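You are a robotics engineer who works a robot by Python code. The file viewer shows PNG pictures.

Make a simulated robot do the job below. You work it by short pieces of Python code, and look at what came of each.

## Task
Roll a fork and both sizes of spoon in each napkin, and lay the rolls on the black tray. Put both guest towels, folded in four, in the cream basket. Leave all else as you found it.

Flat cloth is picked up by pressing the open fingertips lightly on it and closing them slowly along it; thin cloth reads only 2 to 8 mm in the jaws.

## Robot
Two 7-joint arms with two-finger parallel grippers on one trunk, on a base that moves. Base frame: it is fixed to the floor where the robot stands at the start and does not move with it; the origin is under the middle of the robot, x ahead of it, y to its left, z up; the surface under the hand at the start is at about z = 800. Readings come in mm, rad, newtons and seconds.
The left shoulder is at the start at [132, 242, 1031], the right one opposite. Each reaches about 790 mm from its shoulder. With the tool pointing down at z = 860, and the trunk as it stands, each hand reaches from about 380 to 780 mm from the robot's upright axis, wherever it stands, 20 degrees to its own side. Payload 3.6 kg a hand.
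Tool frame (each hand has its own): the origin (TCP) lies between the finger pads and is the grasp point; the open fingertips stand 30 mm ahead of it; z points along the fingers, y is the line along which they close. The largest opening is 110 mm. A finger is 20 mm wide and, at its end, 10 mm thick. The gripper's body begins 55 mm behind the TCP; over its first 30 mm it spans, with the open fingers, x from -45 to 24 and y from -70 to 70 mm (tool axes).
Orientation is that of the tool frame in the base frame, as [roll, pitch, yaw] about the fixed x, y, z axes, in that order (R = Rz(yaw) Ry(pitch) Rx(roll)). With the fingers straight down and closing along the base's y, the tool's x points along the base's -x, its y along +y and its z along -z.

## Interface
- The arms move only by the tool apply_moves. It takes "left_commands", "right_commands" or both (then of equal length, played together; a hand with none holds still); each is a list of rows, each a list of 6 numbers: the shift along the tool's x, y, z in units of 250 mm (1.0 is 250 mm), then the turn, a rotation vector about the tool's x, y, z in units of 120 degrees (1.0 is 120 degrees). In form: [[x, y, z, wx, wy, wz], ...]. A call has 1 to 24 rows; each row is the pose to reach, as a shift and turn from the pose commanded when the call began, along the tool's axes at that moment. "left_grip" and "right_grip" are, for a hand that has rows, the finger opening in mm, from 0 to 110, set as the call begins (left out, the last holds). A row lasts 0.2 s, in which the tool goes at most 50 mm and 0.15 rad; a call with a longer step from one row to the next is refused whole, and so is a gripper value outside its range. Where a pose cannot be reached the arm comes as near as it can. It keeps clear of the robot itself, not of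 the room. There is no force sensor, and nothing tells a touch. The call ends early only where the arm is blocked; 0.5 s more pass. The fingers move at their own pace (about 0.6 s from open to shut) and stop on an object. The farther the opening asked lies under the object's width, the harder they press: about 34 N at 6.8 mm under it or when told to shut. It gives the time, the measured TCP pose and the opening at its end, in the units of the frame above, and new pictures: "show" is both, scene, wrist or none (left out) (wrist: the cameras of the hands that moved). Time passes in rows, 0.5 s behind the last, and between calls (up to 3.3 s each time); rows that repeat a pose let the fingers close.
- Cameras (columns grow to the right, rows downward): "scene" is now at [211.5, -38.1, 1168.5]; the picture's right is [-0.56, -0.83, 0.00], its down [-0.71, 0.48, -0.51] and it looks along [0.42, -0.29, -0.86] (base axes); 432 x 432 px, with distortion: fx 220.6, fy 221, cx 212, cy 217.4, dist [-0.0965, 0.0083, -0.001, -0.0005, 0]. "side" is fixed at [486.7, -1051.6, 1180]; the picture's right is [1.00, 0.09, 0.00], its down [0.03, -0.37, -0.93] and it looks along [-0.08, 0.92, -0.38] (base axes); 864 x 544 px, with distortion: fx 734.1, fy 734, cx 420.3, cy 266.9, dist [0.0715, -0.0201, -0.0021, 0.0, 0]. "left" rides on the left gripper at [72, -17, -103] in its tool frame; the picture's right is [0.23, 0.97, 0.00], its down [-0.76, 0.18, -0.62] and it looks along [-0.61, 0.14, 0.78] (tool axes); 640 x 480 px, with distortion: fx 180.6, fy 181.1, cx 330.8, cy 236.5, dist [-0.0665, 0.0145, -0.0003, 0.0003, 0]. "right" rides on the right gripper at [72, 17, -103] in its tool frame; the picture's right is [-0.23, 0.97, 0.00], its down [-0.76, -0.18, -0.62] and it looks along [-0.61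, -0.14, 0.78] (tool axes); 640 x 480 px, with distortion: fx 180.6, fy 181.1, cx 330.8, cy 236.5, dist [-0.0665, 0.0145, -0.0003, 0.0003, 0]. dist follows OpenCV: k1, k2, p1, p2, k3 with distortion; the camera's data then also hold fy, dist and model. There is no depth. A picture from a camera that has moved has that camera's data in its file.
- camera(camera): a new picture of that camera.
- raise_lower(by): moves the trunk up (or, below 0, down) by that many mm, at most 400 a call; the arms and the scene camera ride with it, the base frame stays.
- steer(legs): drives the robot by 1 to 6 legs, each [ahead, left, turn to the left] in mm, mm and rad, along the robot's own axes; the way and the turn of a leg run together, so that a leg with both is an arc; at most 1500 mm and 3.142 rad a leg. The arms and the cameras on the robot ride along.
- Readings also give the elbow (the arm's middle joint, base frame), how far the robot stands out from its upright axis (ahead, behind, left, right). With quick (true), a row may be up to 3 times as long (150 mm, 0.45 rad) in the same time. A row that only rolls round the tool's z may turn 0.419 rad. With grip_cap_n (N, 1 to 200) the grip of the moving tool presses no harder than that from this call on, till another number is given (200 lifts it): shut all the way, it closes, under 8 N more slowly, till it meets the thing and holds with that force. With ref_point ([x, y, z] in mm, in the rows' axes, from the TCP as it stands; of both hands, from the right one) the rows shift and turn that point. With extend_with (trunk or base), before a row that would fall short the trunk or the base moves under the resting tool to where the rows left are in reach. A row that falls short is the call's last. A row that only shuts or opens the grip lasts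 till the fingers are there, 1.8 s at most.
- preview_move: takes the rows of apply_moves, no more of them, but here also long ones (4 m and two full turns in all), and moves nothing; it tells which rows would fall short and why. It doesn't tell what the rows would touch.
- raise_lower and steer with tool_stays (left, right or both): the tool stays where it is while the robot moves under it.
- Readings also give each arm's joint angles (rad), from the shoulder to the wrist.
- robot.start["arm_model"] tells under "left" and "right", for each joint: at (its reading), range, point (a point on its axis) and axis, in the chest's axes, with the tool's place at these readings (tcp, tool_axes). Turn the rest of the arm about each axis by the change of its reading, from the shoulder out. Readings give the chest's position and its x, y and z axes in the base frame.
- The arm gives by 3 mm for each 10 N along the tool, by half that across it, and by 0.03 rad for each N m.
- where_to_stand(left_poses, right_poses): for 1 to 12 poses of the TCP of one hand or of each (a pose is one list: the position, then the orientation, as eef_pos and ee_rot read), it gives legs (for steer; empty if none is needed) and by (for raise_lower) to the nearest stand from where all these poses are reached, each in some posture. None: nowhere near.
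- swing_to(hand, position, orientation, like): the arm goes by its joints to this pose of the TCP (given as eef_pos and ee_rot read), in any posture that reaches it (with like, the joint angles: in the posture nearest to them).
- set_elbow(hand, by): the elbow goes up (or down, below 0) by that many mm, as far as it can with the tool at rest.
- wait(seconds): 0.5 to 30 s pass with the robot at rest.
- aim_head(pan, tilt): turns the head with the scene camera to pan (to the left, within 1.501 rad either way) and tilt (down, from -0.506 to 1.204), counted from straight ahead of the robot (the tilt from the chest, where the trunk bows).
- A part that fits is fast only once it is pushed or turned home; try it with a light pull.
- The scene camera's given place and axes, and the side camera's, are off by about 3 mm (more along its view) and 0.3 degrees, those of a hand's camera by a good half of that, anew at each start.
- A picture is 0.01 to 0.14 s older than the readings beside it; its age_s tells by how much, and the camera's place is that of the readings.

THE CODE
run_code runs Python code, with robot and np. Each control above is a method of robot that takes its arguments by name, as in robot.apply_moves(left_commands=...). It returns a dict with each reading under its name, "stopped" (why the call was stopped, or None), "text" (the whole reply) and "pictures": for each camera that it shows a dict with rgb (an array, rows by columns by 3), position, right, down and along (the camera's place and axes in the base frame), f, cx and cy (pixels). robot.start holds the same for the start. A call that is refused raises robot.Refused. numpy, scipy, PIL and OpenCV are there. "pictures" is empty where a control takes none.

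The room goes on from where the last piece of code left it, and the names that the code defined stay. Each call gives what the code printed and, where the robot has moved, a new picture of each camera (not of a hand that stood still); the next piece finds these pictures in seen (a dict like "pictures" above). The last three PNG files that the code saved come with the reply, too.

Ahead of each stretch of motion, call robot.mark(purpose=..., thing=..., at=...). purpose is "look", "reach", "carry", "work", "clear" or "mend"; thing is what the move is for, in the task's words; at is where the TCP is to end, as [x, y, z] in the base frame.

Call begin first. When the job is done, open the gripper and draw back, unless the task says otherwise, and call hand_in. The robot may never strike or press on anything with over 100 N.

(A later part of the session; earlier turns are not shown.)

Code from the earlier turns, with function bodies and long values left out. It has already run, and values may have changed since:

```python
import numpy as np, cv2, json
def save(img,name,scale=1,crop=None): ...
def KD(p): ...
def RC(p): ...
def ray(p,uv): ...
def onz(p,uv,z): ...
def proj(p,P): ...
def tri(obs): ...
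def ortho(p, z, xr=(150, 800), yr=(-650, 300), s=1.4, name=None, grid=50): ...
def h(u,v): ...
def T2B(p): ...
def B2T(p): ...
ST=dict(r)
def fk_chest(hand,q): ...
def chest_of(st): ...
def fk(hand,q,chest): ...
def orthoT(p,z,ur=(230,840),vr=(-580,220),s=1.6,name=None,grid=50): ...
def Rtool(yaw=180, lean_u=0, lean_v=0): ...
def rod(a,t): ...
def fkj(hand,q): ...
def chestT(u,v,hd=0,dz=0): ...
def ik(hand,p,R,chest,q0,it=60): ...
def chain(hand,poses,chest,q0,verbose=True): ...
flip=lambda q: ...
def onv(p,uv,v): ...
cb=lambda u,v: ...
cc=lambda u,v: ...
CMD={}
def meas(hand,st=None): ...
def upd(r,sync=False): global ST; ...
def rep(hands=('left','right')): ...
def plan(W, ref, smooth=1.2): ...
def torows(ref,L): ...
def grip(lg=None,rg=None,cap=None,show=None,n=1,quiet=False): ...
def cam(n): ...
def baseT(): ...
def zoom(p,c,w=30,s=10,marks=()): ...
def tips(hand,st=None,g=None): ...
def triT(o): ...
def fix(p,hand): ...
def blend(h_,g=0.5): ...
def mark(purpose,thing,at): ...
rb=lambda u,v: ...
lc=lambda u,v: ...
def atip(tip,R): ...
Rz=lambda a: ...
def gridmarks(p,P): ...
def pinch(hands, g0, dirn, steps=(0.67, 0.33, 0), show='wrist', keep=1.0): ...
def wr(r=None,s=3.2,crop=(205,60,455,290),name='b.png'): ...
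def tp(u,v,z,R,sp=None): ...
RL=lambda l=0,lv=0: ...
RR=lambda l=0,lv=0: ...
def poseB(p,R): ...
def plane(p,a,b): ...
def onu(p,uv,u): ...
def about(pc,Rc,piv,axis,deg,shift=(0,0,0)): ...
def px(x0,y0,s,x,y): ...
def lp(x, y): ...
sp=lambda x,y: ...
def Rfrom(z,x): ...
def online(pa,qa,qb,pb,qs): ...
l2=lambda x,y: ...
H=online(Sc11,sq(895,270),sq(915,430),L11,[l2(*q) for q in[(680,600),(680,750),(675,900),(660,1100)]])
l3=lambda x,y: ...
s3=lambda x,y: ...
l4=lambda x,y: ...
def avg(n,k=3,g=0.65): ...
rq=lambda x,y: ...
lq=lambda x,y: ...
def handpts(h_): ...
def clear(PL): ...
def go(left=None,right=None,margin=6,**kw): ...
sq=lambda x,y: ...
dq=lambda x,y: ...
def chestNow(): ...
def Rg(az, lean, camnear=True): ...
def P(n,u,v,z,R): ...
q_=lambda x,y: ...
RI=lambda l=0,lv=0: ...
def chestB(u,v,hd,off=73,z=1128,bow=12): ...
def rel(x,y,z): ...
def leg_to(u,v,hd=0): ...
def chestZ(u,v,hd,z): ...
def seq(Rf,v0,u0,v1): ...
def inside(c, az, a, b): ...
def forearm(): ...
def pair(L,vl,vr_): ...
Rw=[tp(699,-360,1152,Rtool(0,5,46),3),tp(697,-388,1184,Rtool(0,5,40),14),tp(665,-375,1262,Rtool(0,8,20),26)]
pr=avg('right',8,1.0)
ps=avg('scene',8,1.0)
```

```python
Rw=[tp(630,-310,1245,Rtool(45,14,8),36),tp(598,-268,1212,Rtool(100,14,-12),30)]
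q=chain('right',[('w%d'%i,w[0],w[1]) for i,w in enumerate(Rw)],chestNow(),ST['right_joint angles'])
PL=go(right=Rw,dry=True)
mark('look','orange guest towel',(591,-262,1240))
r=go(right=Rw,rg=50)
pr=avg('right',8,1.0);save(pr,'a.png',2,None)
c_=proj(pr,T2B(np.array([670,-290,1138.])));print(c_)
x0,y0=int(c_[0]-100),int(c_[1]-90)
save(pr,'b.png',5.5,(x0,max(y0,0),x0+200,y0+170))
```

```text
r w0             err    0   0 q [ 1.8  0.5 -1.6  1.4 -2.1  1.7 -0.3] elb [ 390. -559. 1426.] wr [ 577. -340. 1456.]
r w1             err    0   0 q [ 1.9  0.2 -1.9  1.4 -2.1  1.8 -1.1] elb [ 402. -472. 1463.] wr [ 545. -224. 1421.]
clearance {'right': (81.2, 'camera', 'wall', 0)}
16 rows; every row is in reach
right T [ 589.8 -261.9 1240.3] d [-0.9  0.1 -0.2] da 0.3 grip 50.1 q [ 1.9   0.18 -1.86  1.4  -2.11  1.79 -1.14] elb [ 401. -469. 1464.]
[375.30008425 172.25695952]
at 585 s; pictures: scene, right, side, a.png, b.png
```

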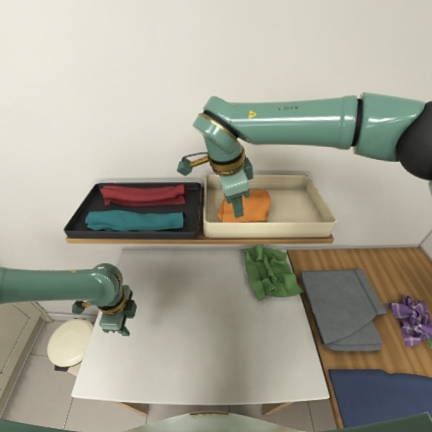

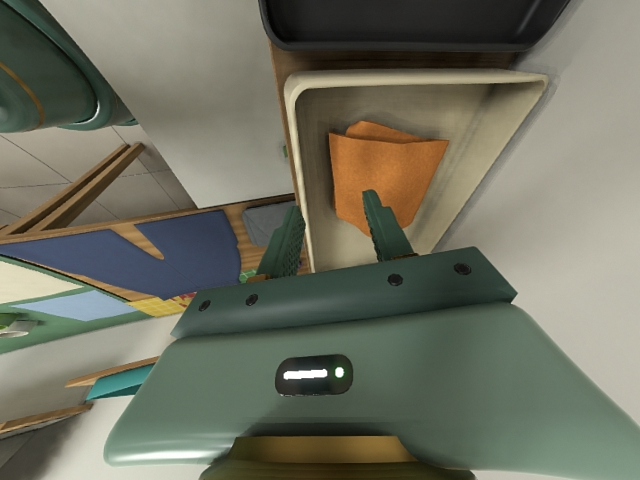

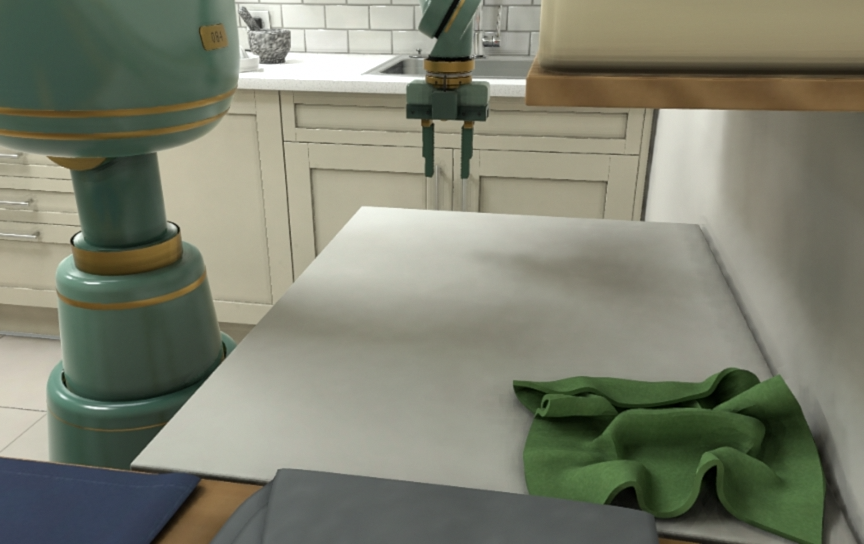

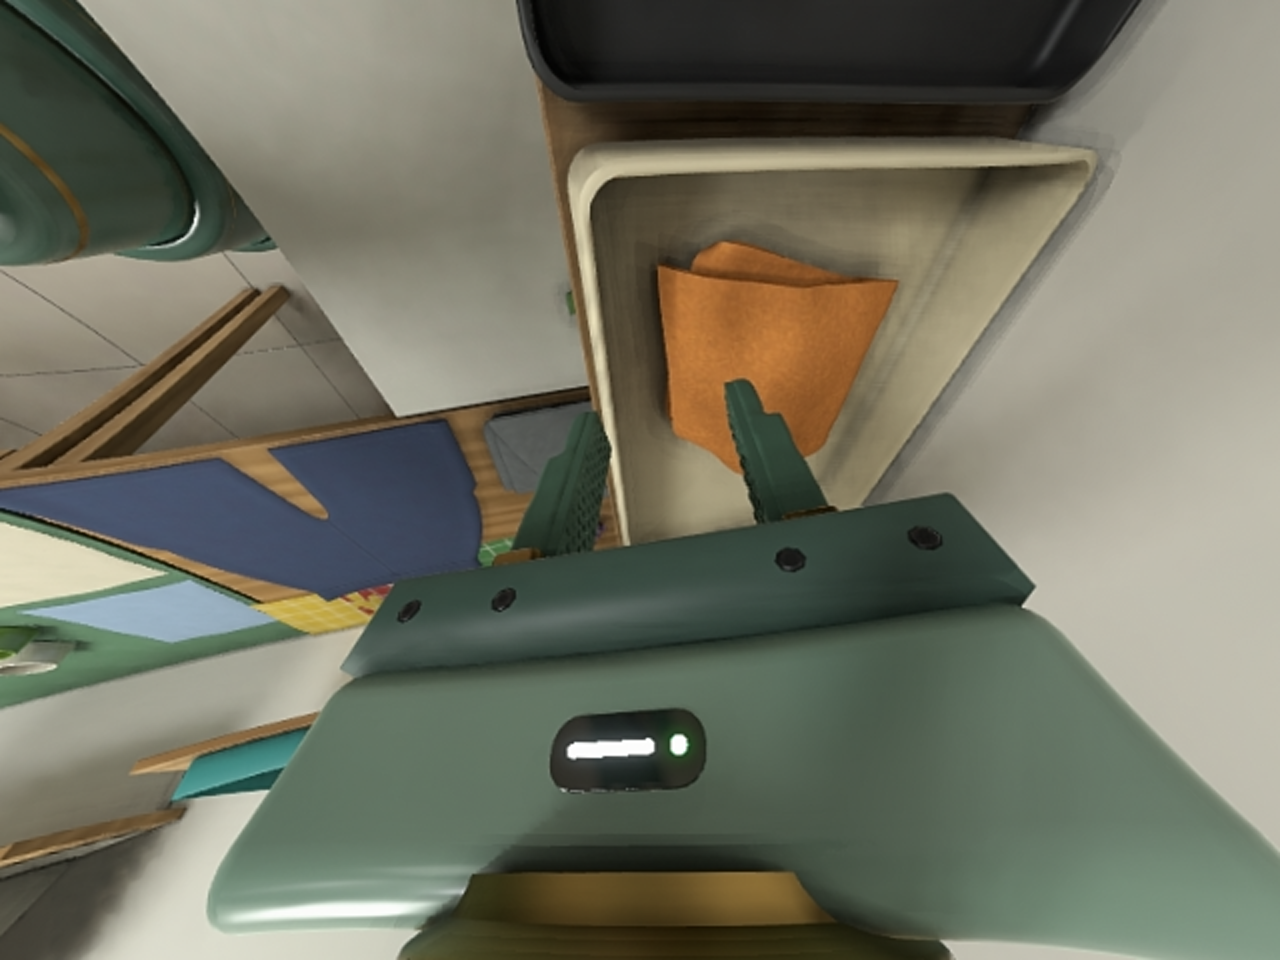

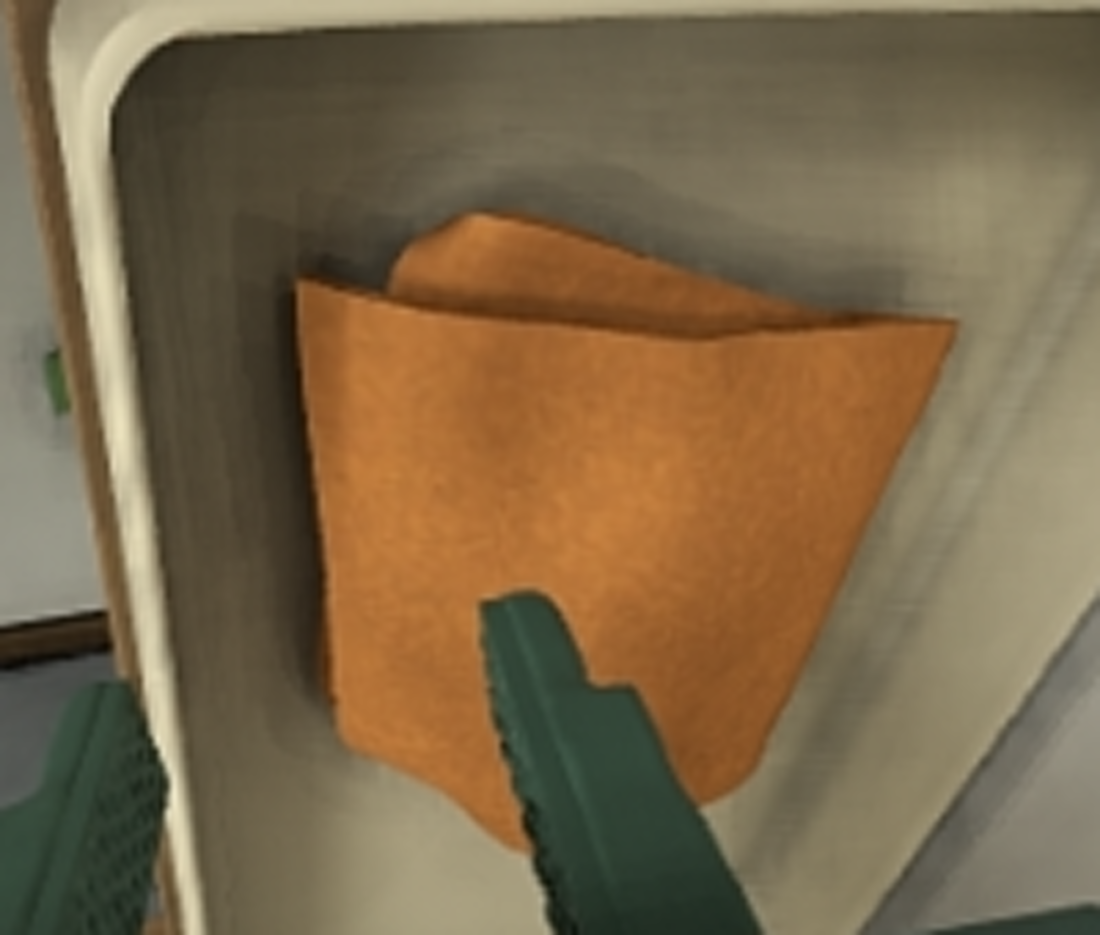

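```python
prB=pr
Rp=Rtool(0,8,20);cp=np.array([660.2,-384.2,1289.7])+Rp@np.array([72,17,-103])
def tri2(o1,x1,p2,uv):
    d1=np.array(x1,float)-o1;d1/=np.linalg.norm(d1)
    o2=B2T(p2['position']);d2=B2T(onz(p2,uv,1140))-o2;d2/=np.linalg.norm(d2)
    t=np.linalg.lstsq(np.c_[d1,-d2],o2-o1,rcond=None)[0];a=o1+t[0]*d1;b=o2+t[1]*d2
    return ((a+b)/2).round(1),np.linalg.norm(a-b).round(1)
for n,x1,uv in(('L1 corner',(619,-237,1140),(329.2,132.9)),('far-left',(761,-248,1140),(449.2,140.4)),('kink',(649,-222,1140),(361.9,120.5))):
    print(n,tri2(cp,x1,prB,uv))
print(B2T(prB['position']))
orthoT(prB,1137,(570,800),(-410,-180),4.2,'o.png',grid=20)
im=prB['rgb'][105:165,315:400].astype(float);im=np.clip((im/255)**0.7*330-20,0,255).astype(np.uint8);save(im,'b.png',12)
```

```text
L1 corner (array([ 614.3, -236.7, 1137. ]), np.float64(8.3))
far-left (array([ 758.6, -253.8, 1145.4]), np.float64(3.7))
kink (array([ 646.2, -226.3, 1141.7]), np.float64(8.3))
[ 564.47583703 -169.24816492 1324.38275   ]
at 585 s; pictures: o.png, b.png
```

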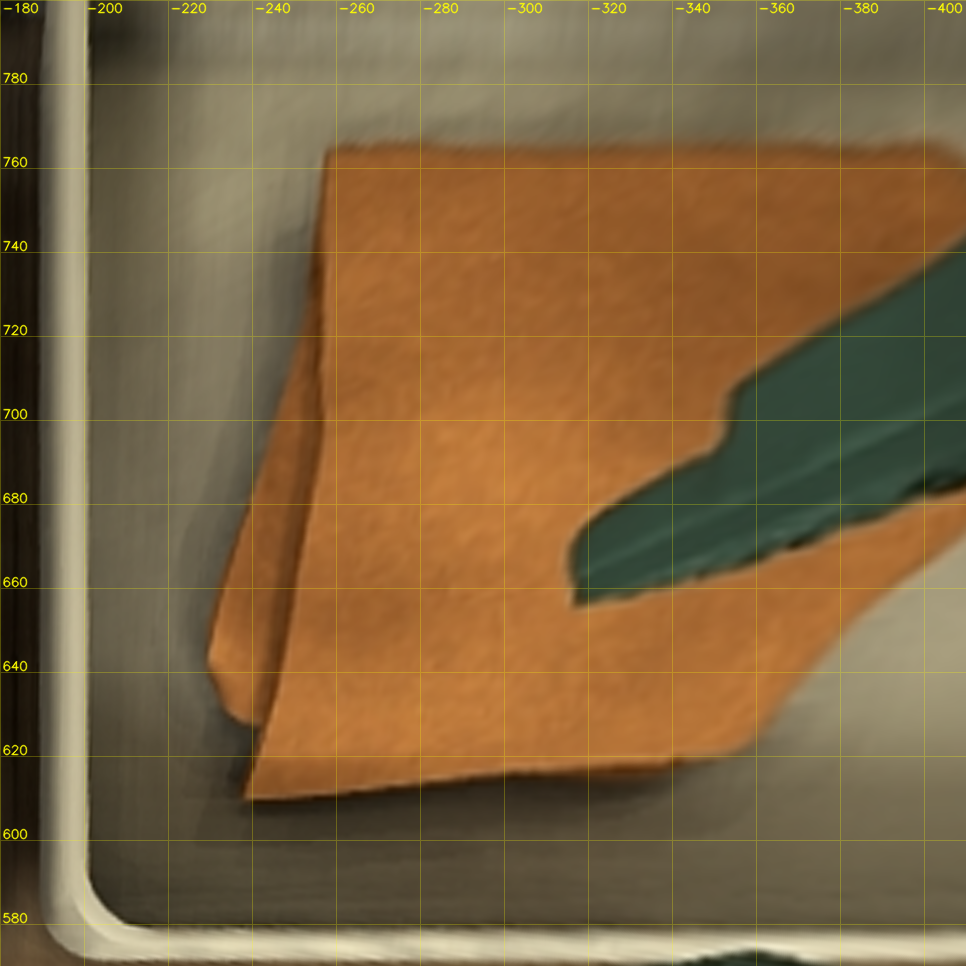

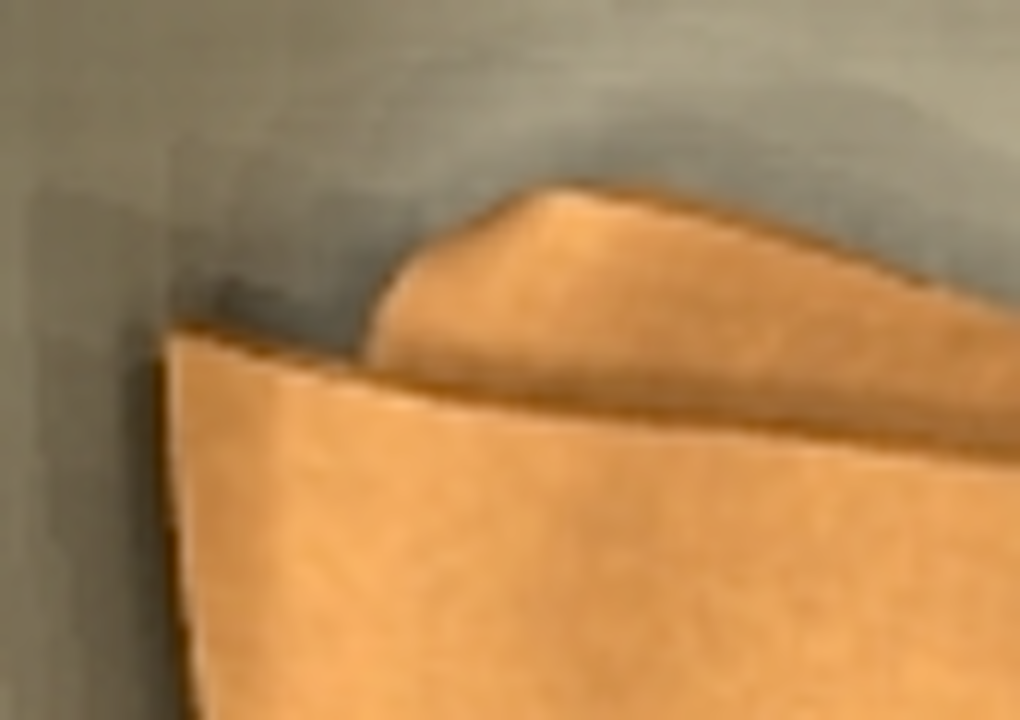

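```python
Rw=[tp(528,-372,1205,Rtool(92,14,-8),30)]
mark('look','orange guest towel',(521,-368,1234))
r=go(right=Rw)
prC=avg('right',10,1.0);print(B2T(prC['position']))
c_=proj(prC,T2B(np.array([670,-295,1138.])));print(c_)
x0,y0=int(c_[0]-85),int(c_[1]-90)
save(prC,'b.png',6.5,(x0,max(y0,0),x0+160,y0+180))
orthoT(prC,1137,(570,800),(-410,-180),4.2,'o.png',grid=20)
```

```text
right T [ 522.4 -368.1 1235.5] d [ 1.6 -0.2  1.7] da 0.4 grip 50.1 q [ 1.92  0.62 -1.84  1.93 -2.18  1.78 -0.88] elb [ 361. -605. 1457.]
[ 507.52097586 -280.87424584 1326.343     ]
[448.80070694  55.44493262]
at 586 s; pictures: scene, right, side, b.png, o.png
```

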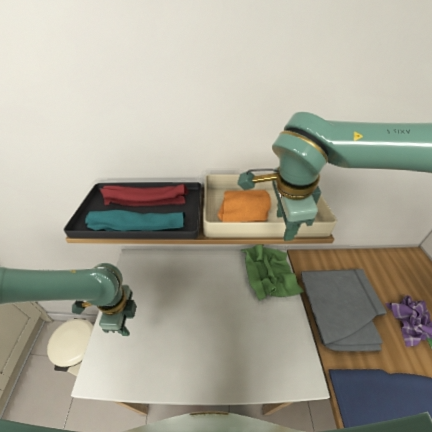

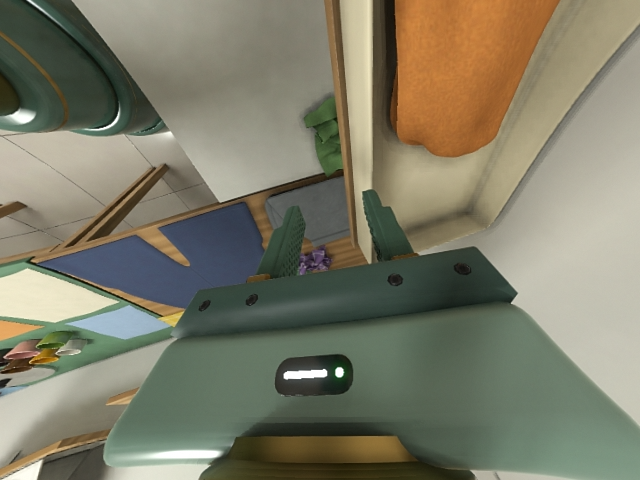

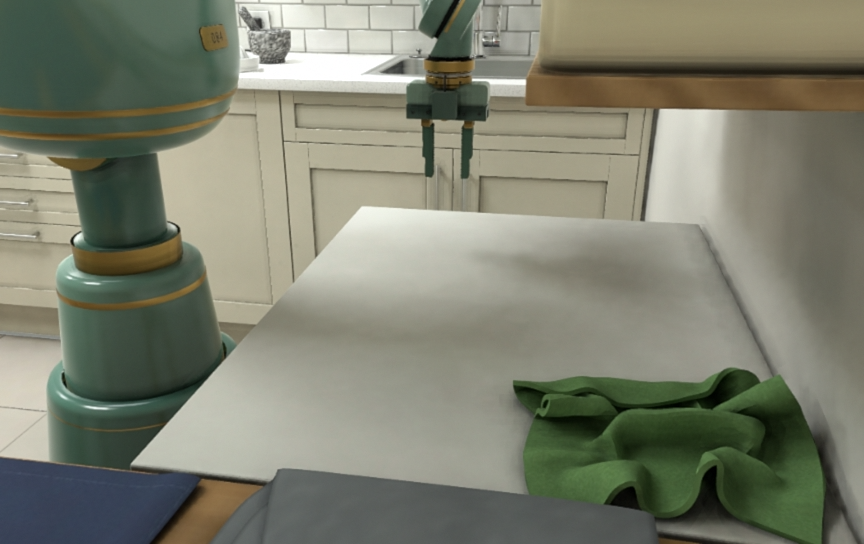

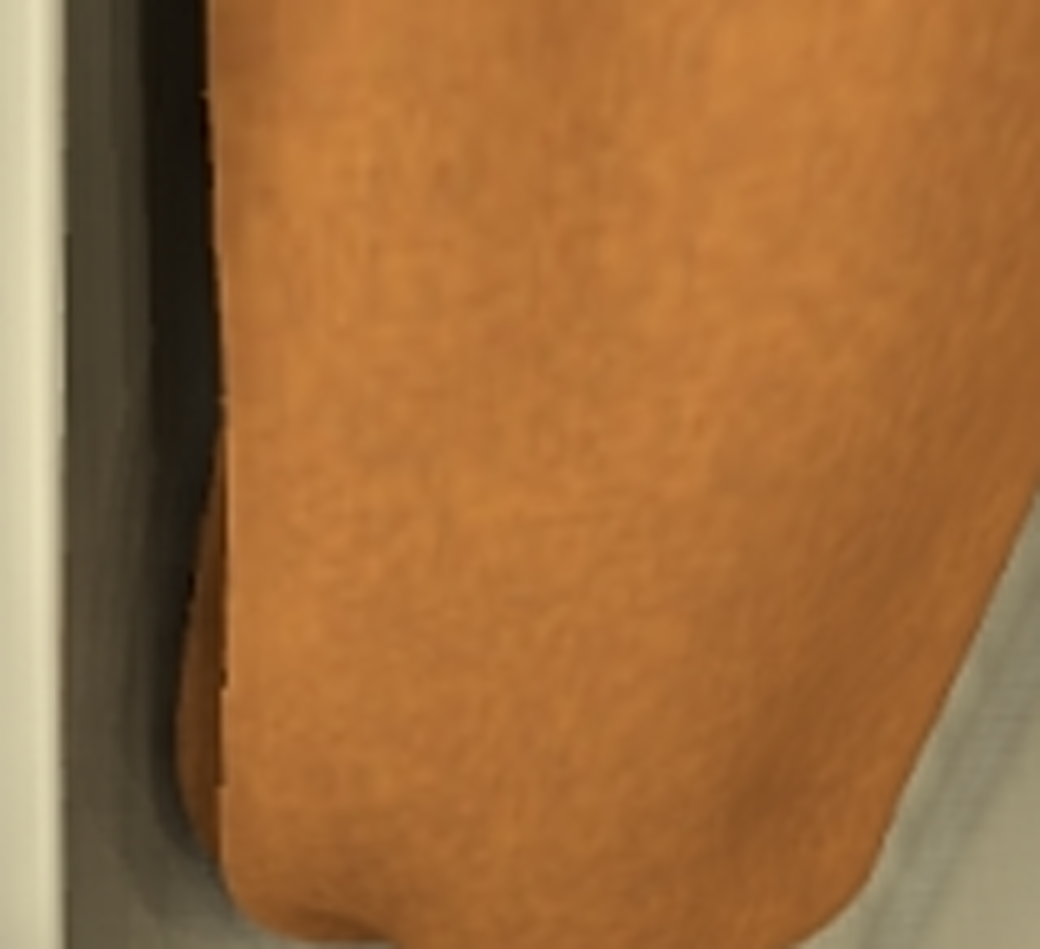

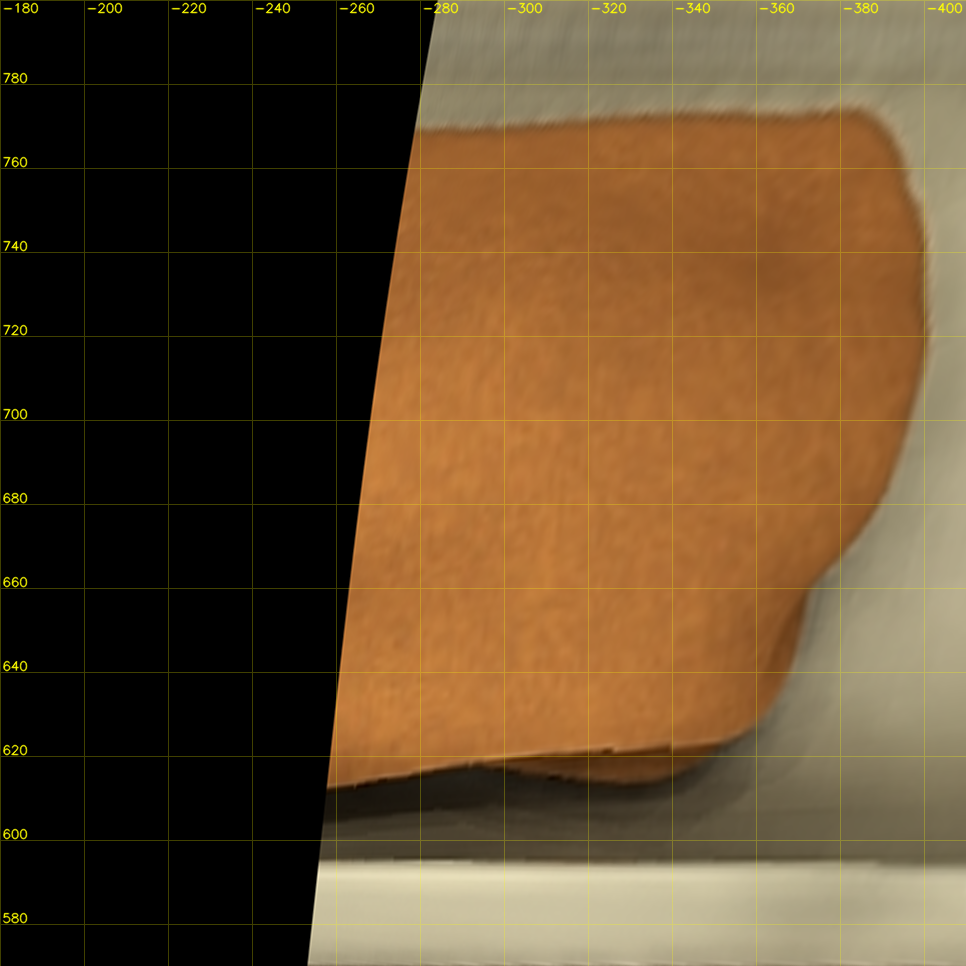

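```python
from scipy.ndimage import gaussian_filter,uniform_filter
def hp(p,z,du=0,dv=0):
    im=orthoT(p,z,(600+du,780+du),(-400+dv,-230+dv),1.5,None,grid=0).astype(float)[...,0]
    return gaussian_filter(im,1.0)-gaussian_filter(im,4)
zs=np.arange(1124,1175,1.0)
A={z:hp(prB,z) for z in zs}
def ncc(a,b,w=25):
    return uniform_filter(a*b,w)/np.sqrt(uniform_filter(a*a,w)*uniform_filter(b*b,w)+1e-6)
best=[]
for d in np.arange(-8,8.1,1):
    # offset across the epipolar direction
    e=np.array([0.89,-0.455])*d
    V=np.stack([ncc(A[z],hp(prC,z,e[0],e[1])) for z in zs])
    best.append((V.max(0)[60:230,90:170].mean(),d,V))
print([(round(b[0],2),b[1]) for b in best])
V=max(best,key=lambda b:b[0])[2]
V=gaussian_filter(V,(0.7,2,2));H=zs[V.argmax(0)];C_=V.max(0)
for u in range(760,610,-12):
    i=int((780-u)*1.5);print(u,' '.join(('%4d'%(H[i,int((-230-v)*1.5)]-1126) if C_[i,int((-230-v)*1.5)]>0.4 else '   .') for v in range(-260,-385,-10)))
```

```text
Traceback (most recent call last):
  File "code230", line 13, in <module>
    V=np.stack([ncc(A[z],hp(prC,z,e[0],e[1])) for z in zs])
                ~~~^^^^^^^^^^^^^^^^^^^^^^^^^^
  File "code230", line 8, in ncc
    return uniform_filter(a*b,w)/np.sqrt(uniform_filter(a*a,w)*uniform_filter(b*b,w)+1e-6)
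                          ~^~
ValueError: operands could not be broadcast together with shapes (270,255) (270,256)
at 586 s; pictures: none, as the robot has not moved
```

```python
def hp(p,z,du=0,dv=0):
    im=orthoT(p,z,(600+du,780+du),(-400+dv,-230+dv),1.5,None,grid=0).astype(float)[:270,:255,0]
    return gaussian_filter(im,1.0)-gaussian_filter(im,4)
best=[]
for d in np.arange(-8,8.1,1):
    e=np.array([0.89,-0.455])*d
    V=np.stack([ncc(A[z],hp(prC,z,e[0],e[1])) for z in zs])
    best.append((V.max(0)[60:230,90:170].mean(),d,V))
print([(round(float(b[0]),2),float(b[1])) for b in best])
V=max(best,key=lambda b:b[0])[2]
V=gaussian_filter(V,(0.7,2,2));H=zs[V.argmax(0)];C_=V.max(0)
print('   ',' '.join('%4d'%v for v in range(-260,-385,-10)))
for u in range(760,610,-12):
    i=int((780-u)*1.5);print(u,' '.join(('%4d'%(H[i,int((-230-v)*1.5)]-1126) if C_[i,int((-230-v)*1.5)]>0.4 else '   .') for v in range(-260,-385,-10)))
```

```text
[(0.29, -8.0), (0.32, -7.0), (0.34, -6.0), (0.36, -5.0), (0.37, -4.0), (0.37, -3.0), (0.4, -2.0), (0.47, -1.0), (0.49, 0.0), (0.43, 1.0), (0.37, 2.0), (0.35, 3.0), (0.34, 4.0), (0.33, 5.0), (0.33, 6.0), (0.33, 7.0), (0.31, 8.0)]
    -260 -270 -280 -290 -300 -310 -320 -330 -340 -350 -360 -370 -380
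760    .    .    .    .    .    .    .   48    .    .    .    .    .
748    .    .    .   -2   26   28   29   41   44   33   33   33   32
736    .    .    .   28   29   30   31   31   32   33   34   35    .
724    .    .    .   36    .   36   37   37   38   38    .    .    .
712    .    .    .    .   42   42   40   41    .    .    .    .    .
700    .    .    .   43   44   45   45    .    .    .    .    .   21
688    .    .    .   44   45   46   48    .    .    .    .   15    .
676    .    .    .   42   43    .   48    .    .    .    .    .    .
664    .    .   31    .    3    .    .    .    .    .    .    .    .
652    .    .   29    .    .    .    .    .    .    .    .    .    .
640    .    .   27   28    .    .    .    .   39    .    .    .   32
628    .    .   26   25   27   28   29   18   17   16   15   38   30
616    .   16   18   19   20   22   22   -1   19   17   16   37    .
at 586 s; pictures: none, as the robot has not moved
```

```python
for u,lv,l in((692,8,1),(692,15,1),(688,8,1),(700,15,1)):
    R_=Rtool(88,l,lv)
    print(u,lv,robot.preview_move(right_commands=torows(CMD['right'],[tp(u,-305,1215,R_),tp(u,-305,1136,R_)]))['text'][:200])
for z in (1378,1300,1250):
    ch=chestZ(71,-205,0,z);print(z)
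    chain('right',[P('a',692,-305,1215,Rtool(88,3,8)),P('b',692,-305,1136,Rtool(88,1,8)),P('c',700,-285,1136,Rtool(88,1,8))],ch,ST['right_joint angles'])
```

```text
692 8 every row is in reach
692 15 every row is in reach
688 8 every row is in reach
700 15 every row is in reach
1378
r a              err    0   0 q [ 1.7  0.1 -1.7  0.6 -1.8  1.8 -1.6] elb [ 414. -448. 1418.] wr [ 680. -336. 1433.]
r b              err    0   0 q [ 1.6  0.  -1.7  0.5 -1.8  1.7 -1.6] elb [ 416. -433. 1373.] wr [ 688. -336. 1354.]
r c              err    4   0 q [ 1.6 -0.1 -1.8  0.3 -1.8  1.7 -1.7] elb [ 412. -393. 1369.] wr [ 691. -317. 1354.]
1300
r a              err    0   0 q [ 2.   0.1 -1.7  0.7 -1.8  1.9 -1.6] elb [ 423. -459. 1384.] wr [ 680. -336. 1433.]
r b              err    0   0 q [ 1.8  0.2 -1.7  0.8 -1.8  1.8 -1.5] elb [ 431. -469. 1342.] wr [ 688. -336. 1354.]
r c              err    0   0 q [ 1.8  0.1 -1.7  0.6 -1.8  1.8 -1.6] elb [ 432. -434. 1339.] wr [ 696. -316. 1354.]
1250
r a              err    0   0 q [ 2.1  0.1 -1.8  0.6 -1.8  2.1 -1.7] elb [ 426. -454. 1360.] wr [ 680. -336. 1433.]
r b              err    0   0 q [ 1.9  0.2 -1.7  0.8 -1.8  1.9 -1.5] elb [ 437. -476. 1320.] wr [ 688. -336. 1354.]
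r c              err    0   0 q [ 1.9  0.1 -1.7  0.7 -1.8  1.9 -1.6] elb [ 439. -444. 1318.] wr [ 696. -316. 1354.]
at 586 s; pictures: scene, side
```

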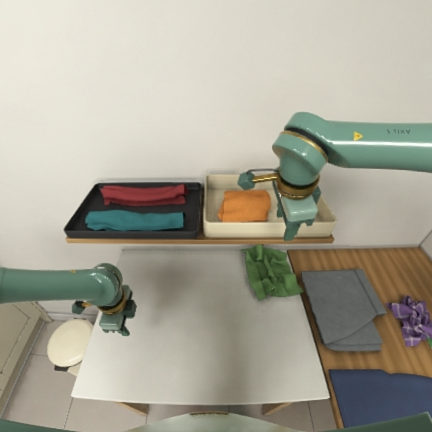

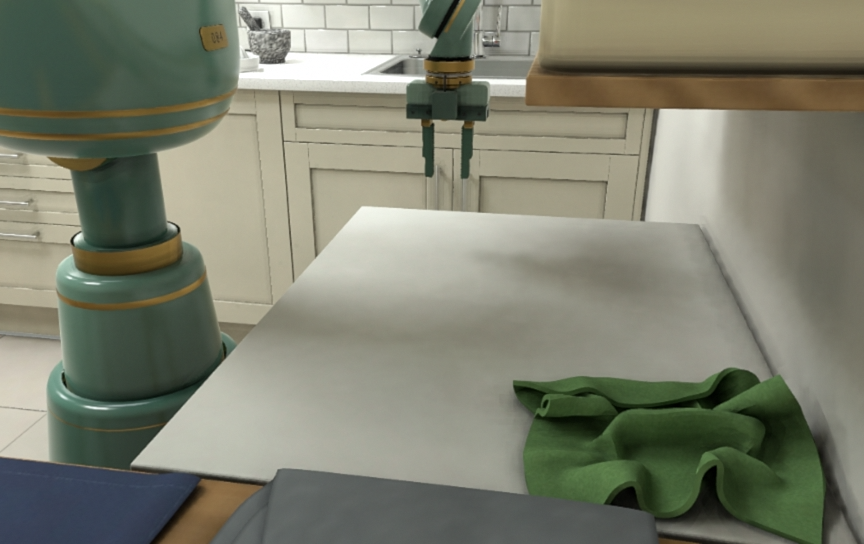

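```python
Rs=Rtool(88,1,6)
mark('mend','orange guest towel',(690,-308,1170))
Rw=[tp(590,-340,1222,Rtool(90,9,0),40),tp(686,-308,1200,Rtool(88,3,6),34),tp(690,-305,1165,Rs,16),tp(690,-305,1143,Rs,9)]
r=go(right=Rw,rg=52)
pr=avg('right',4,1.0);save(pr,'b.png',4,(200,60,460,290))
ps=avg('scene',4,1.0); save(ps,'scene.png',10,(195,165,300,240))
print(np.array([B2T(x) for x in tips('right')]).round(1))
```

```text
right T [ 687.4 -308.2 1174.3] d [-2.1 -0.1  1.5] da 0.2 grip 52.0 q [ 1.62  0.05 -1.76  0.52 -1.84  1.72 -1.6 ] elb [ 415. -433. 1380.]
[[ 661.6 -314.  1143. ]
 [ 662.3 -294.1 1145.1]
 [ 651.6 -313.6 1142.8]
 [ 652.3 -293.7 1145. ]
 [ 713.5 -316.  1143.8]
 [ 714.3 -296.1 1145.9]
 [ 723.5 -316.4 1144. ]
 [ 724.3 -296.5 1146.1]]
at 589 s; pictures: scene, right, side, b.png, scene.png
```

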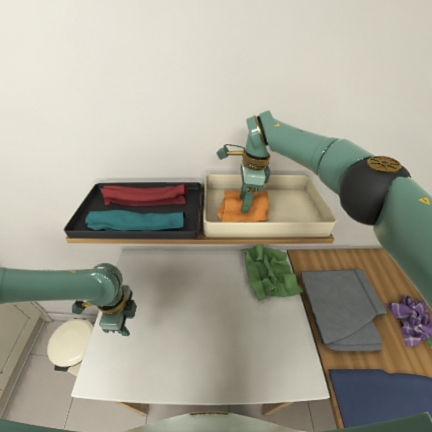

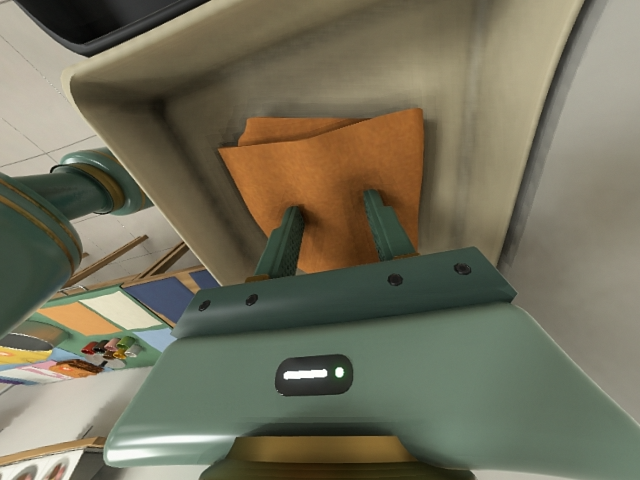

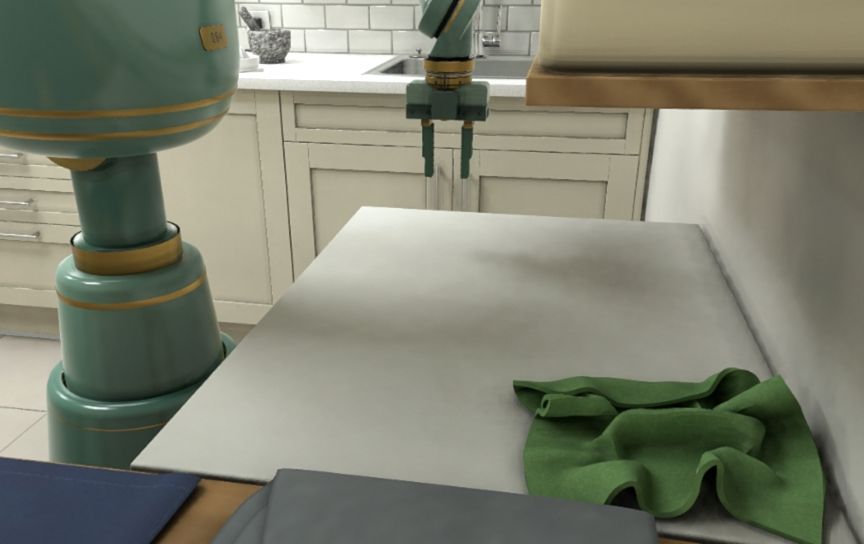

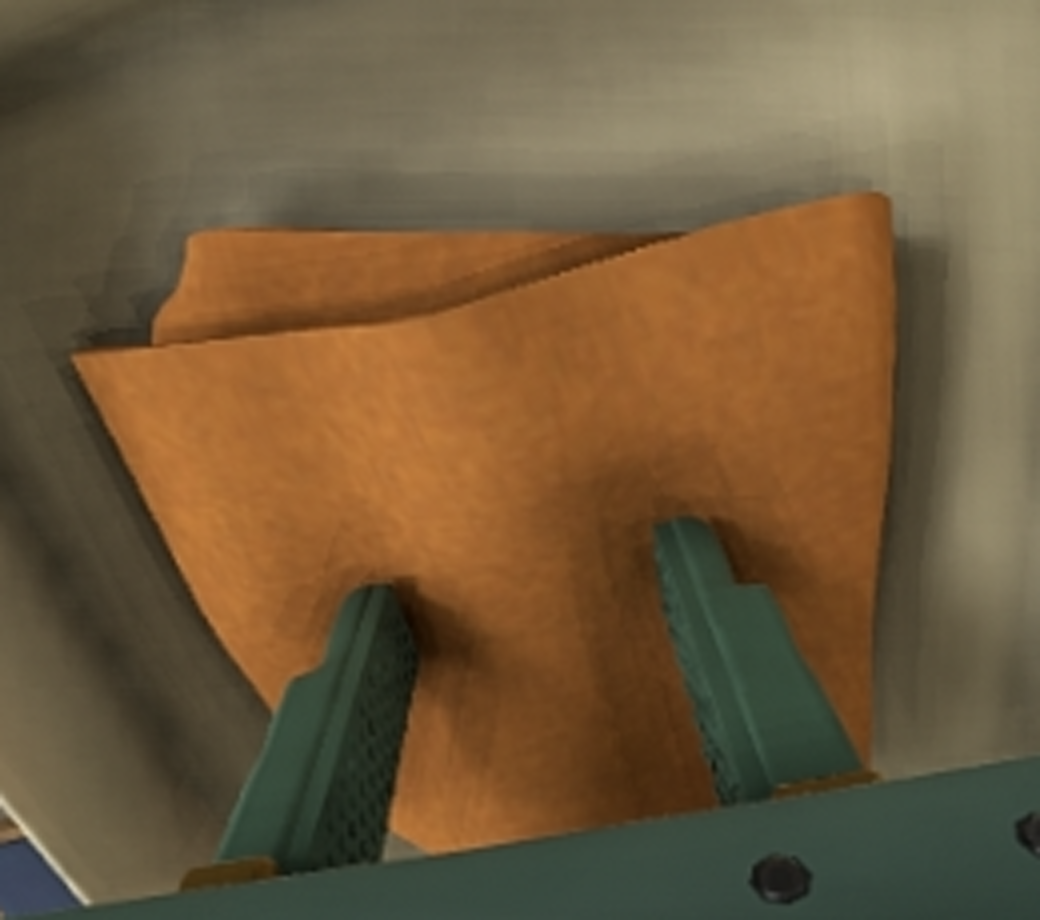

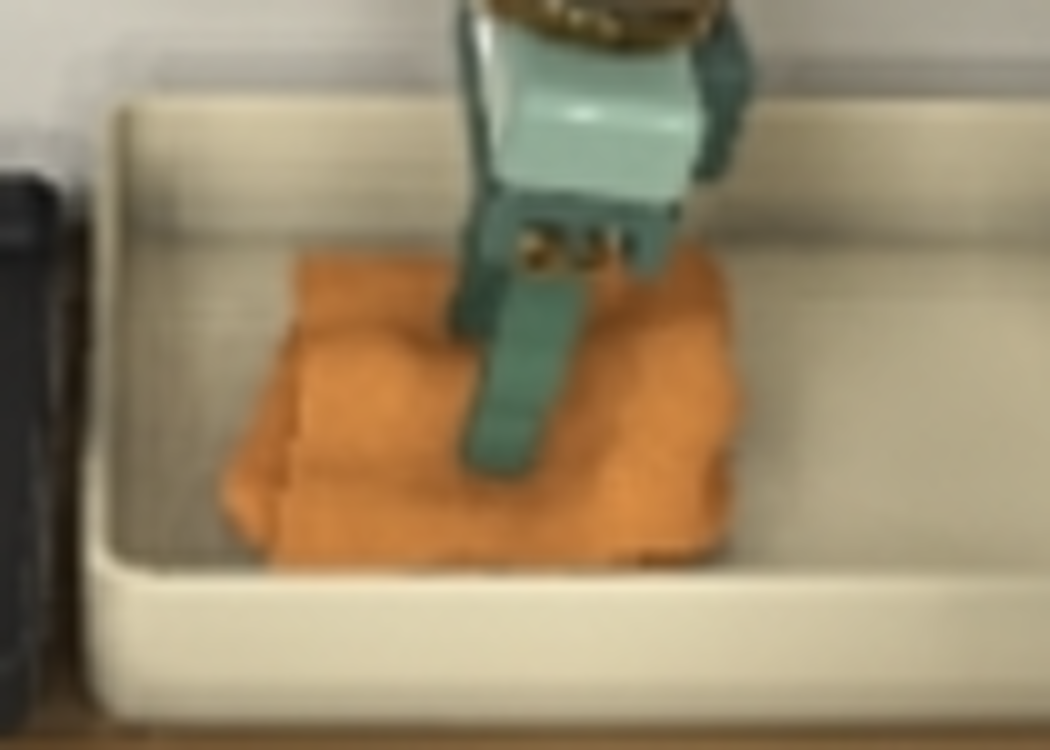

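```python
r=go(right=[tp(690,-305,1139,Rs,4)],contact=True,smooth=0.3)
print(np.array([B2T(x) for x in tips('right')]).round(1)[[0,2,4,6]])
pr=avg('right',4,1.0);save(pr,'b.png',4,(200,60,460,290))
```

```text
right T [ 688.3 -306.7 1171.7] d [-1.2  1.4  2.9] da 0.4 grip 51.5 q [ 1.62  0.04 -1.76  0.51 -1.84  1.71 -1.6 ] elb [ 413. -429. 1375.]
[[ 662.9 -312.4 1140.3]
 [ 652.9 -312.  1140.1]
 [ 714.3 -314.5 1141.3]
 [ 724.3 -314.9 1141.5]]
at 590 s; pictures: scene, side, b.png
```

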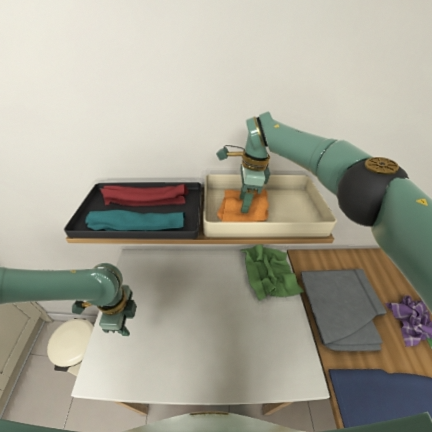

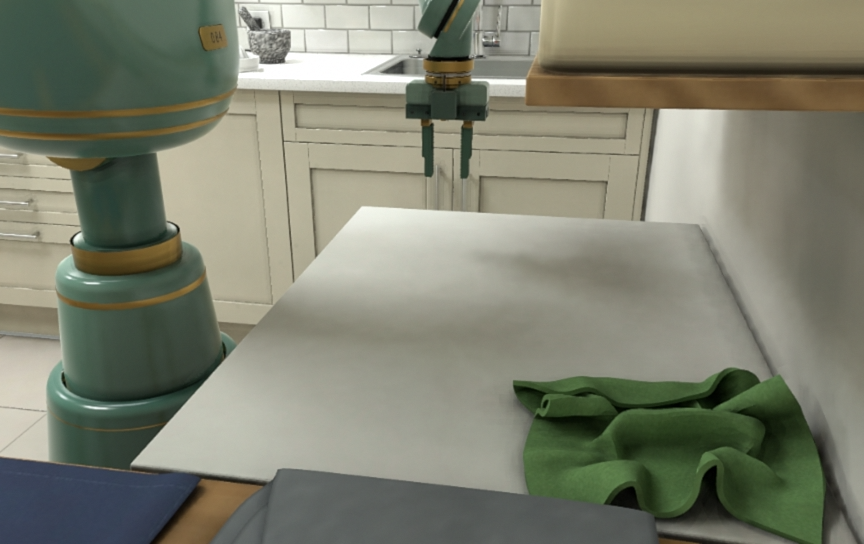

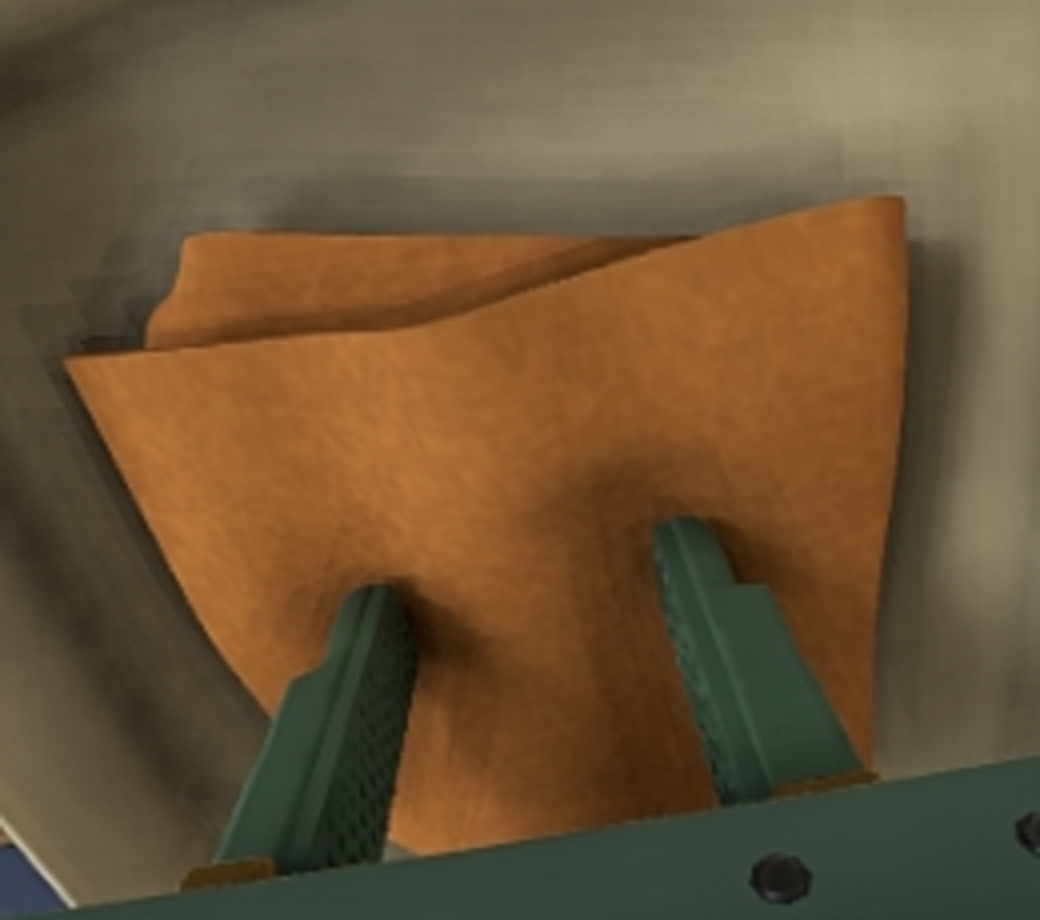

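```python
for g in (62,72,82):
    r=grip(rg=g,quiet=True)
rep(['right'])
print(np.array([B2T(x) for x in tips('right')]).round(1)[[0,2,4,6]])
pr=avg('right',4,1.0);save(pr,'b.png',4,(200,60,460,290))
ps=avg('scene',4,1.0); save(ps,'scene.png',10,(195,165,300,240))
orthoT(pr,1140,(570,810),(-380,-180),4,'o.png',grid=20)
```

```text
right T [ 689.9 -308.  1170.8] d [0.5 0.1 2. ] da 0.5 grip 82.2 q [ 1.61  0.04 -1.76  0.5  -1.84  1.71 -1.6 ] elb [ 412. -427. 1380.]
[[ 649.2 -313.3 1139.1]
 [ 639.3 -312.9 1138.9]
 [ 731.4 -316.6 1140.8]
 [ 741.4 -317.  1141. ]]
at 596 s; pictures: scene, right, side, b.png, scene.png, o.png
```

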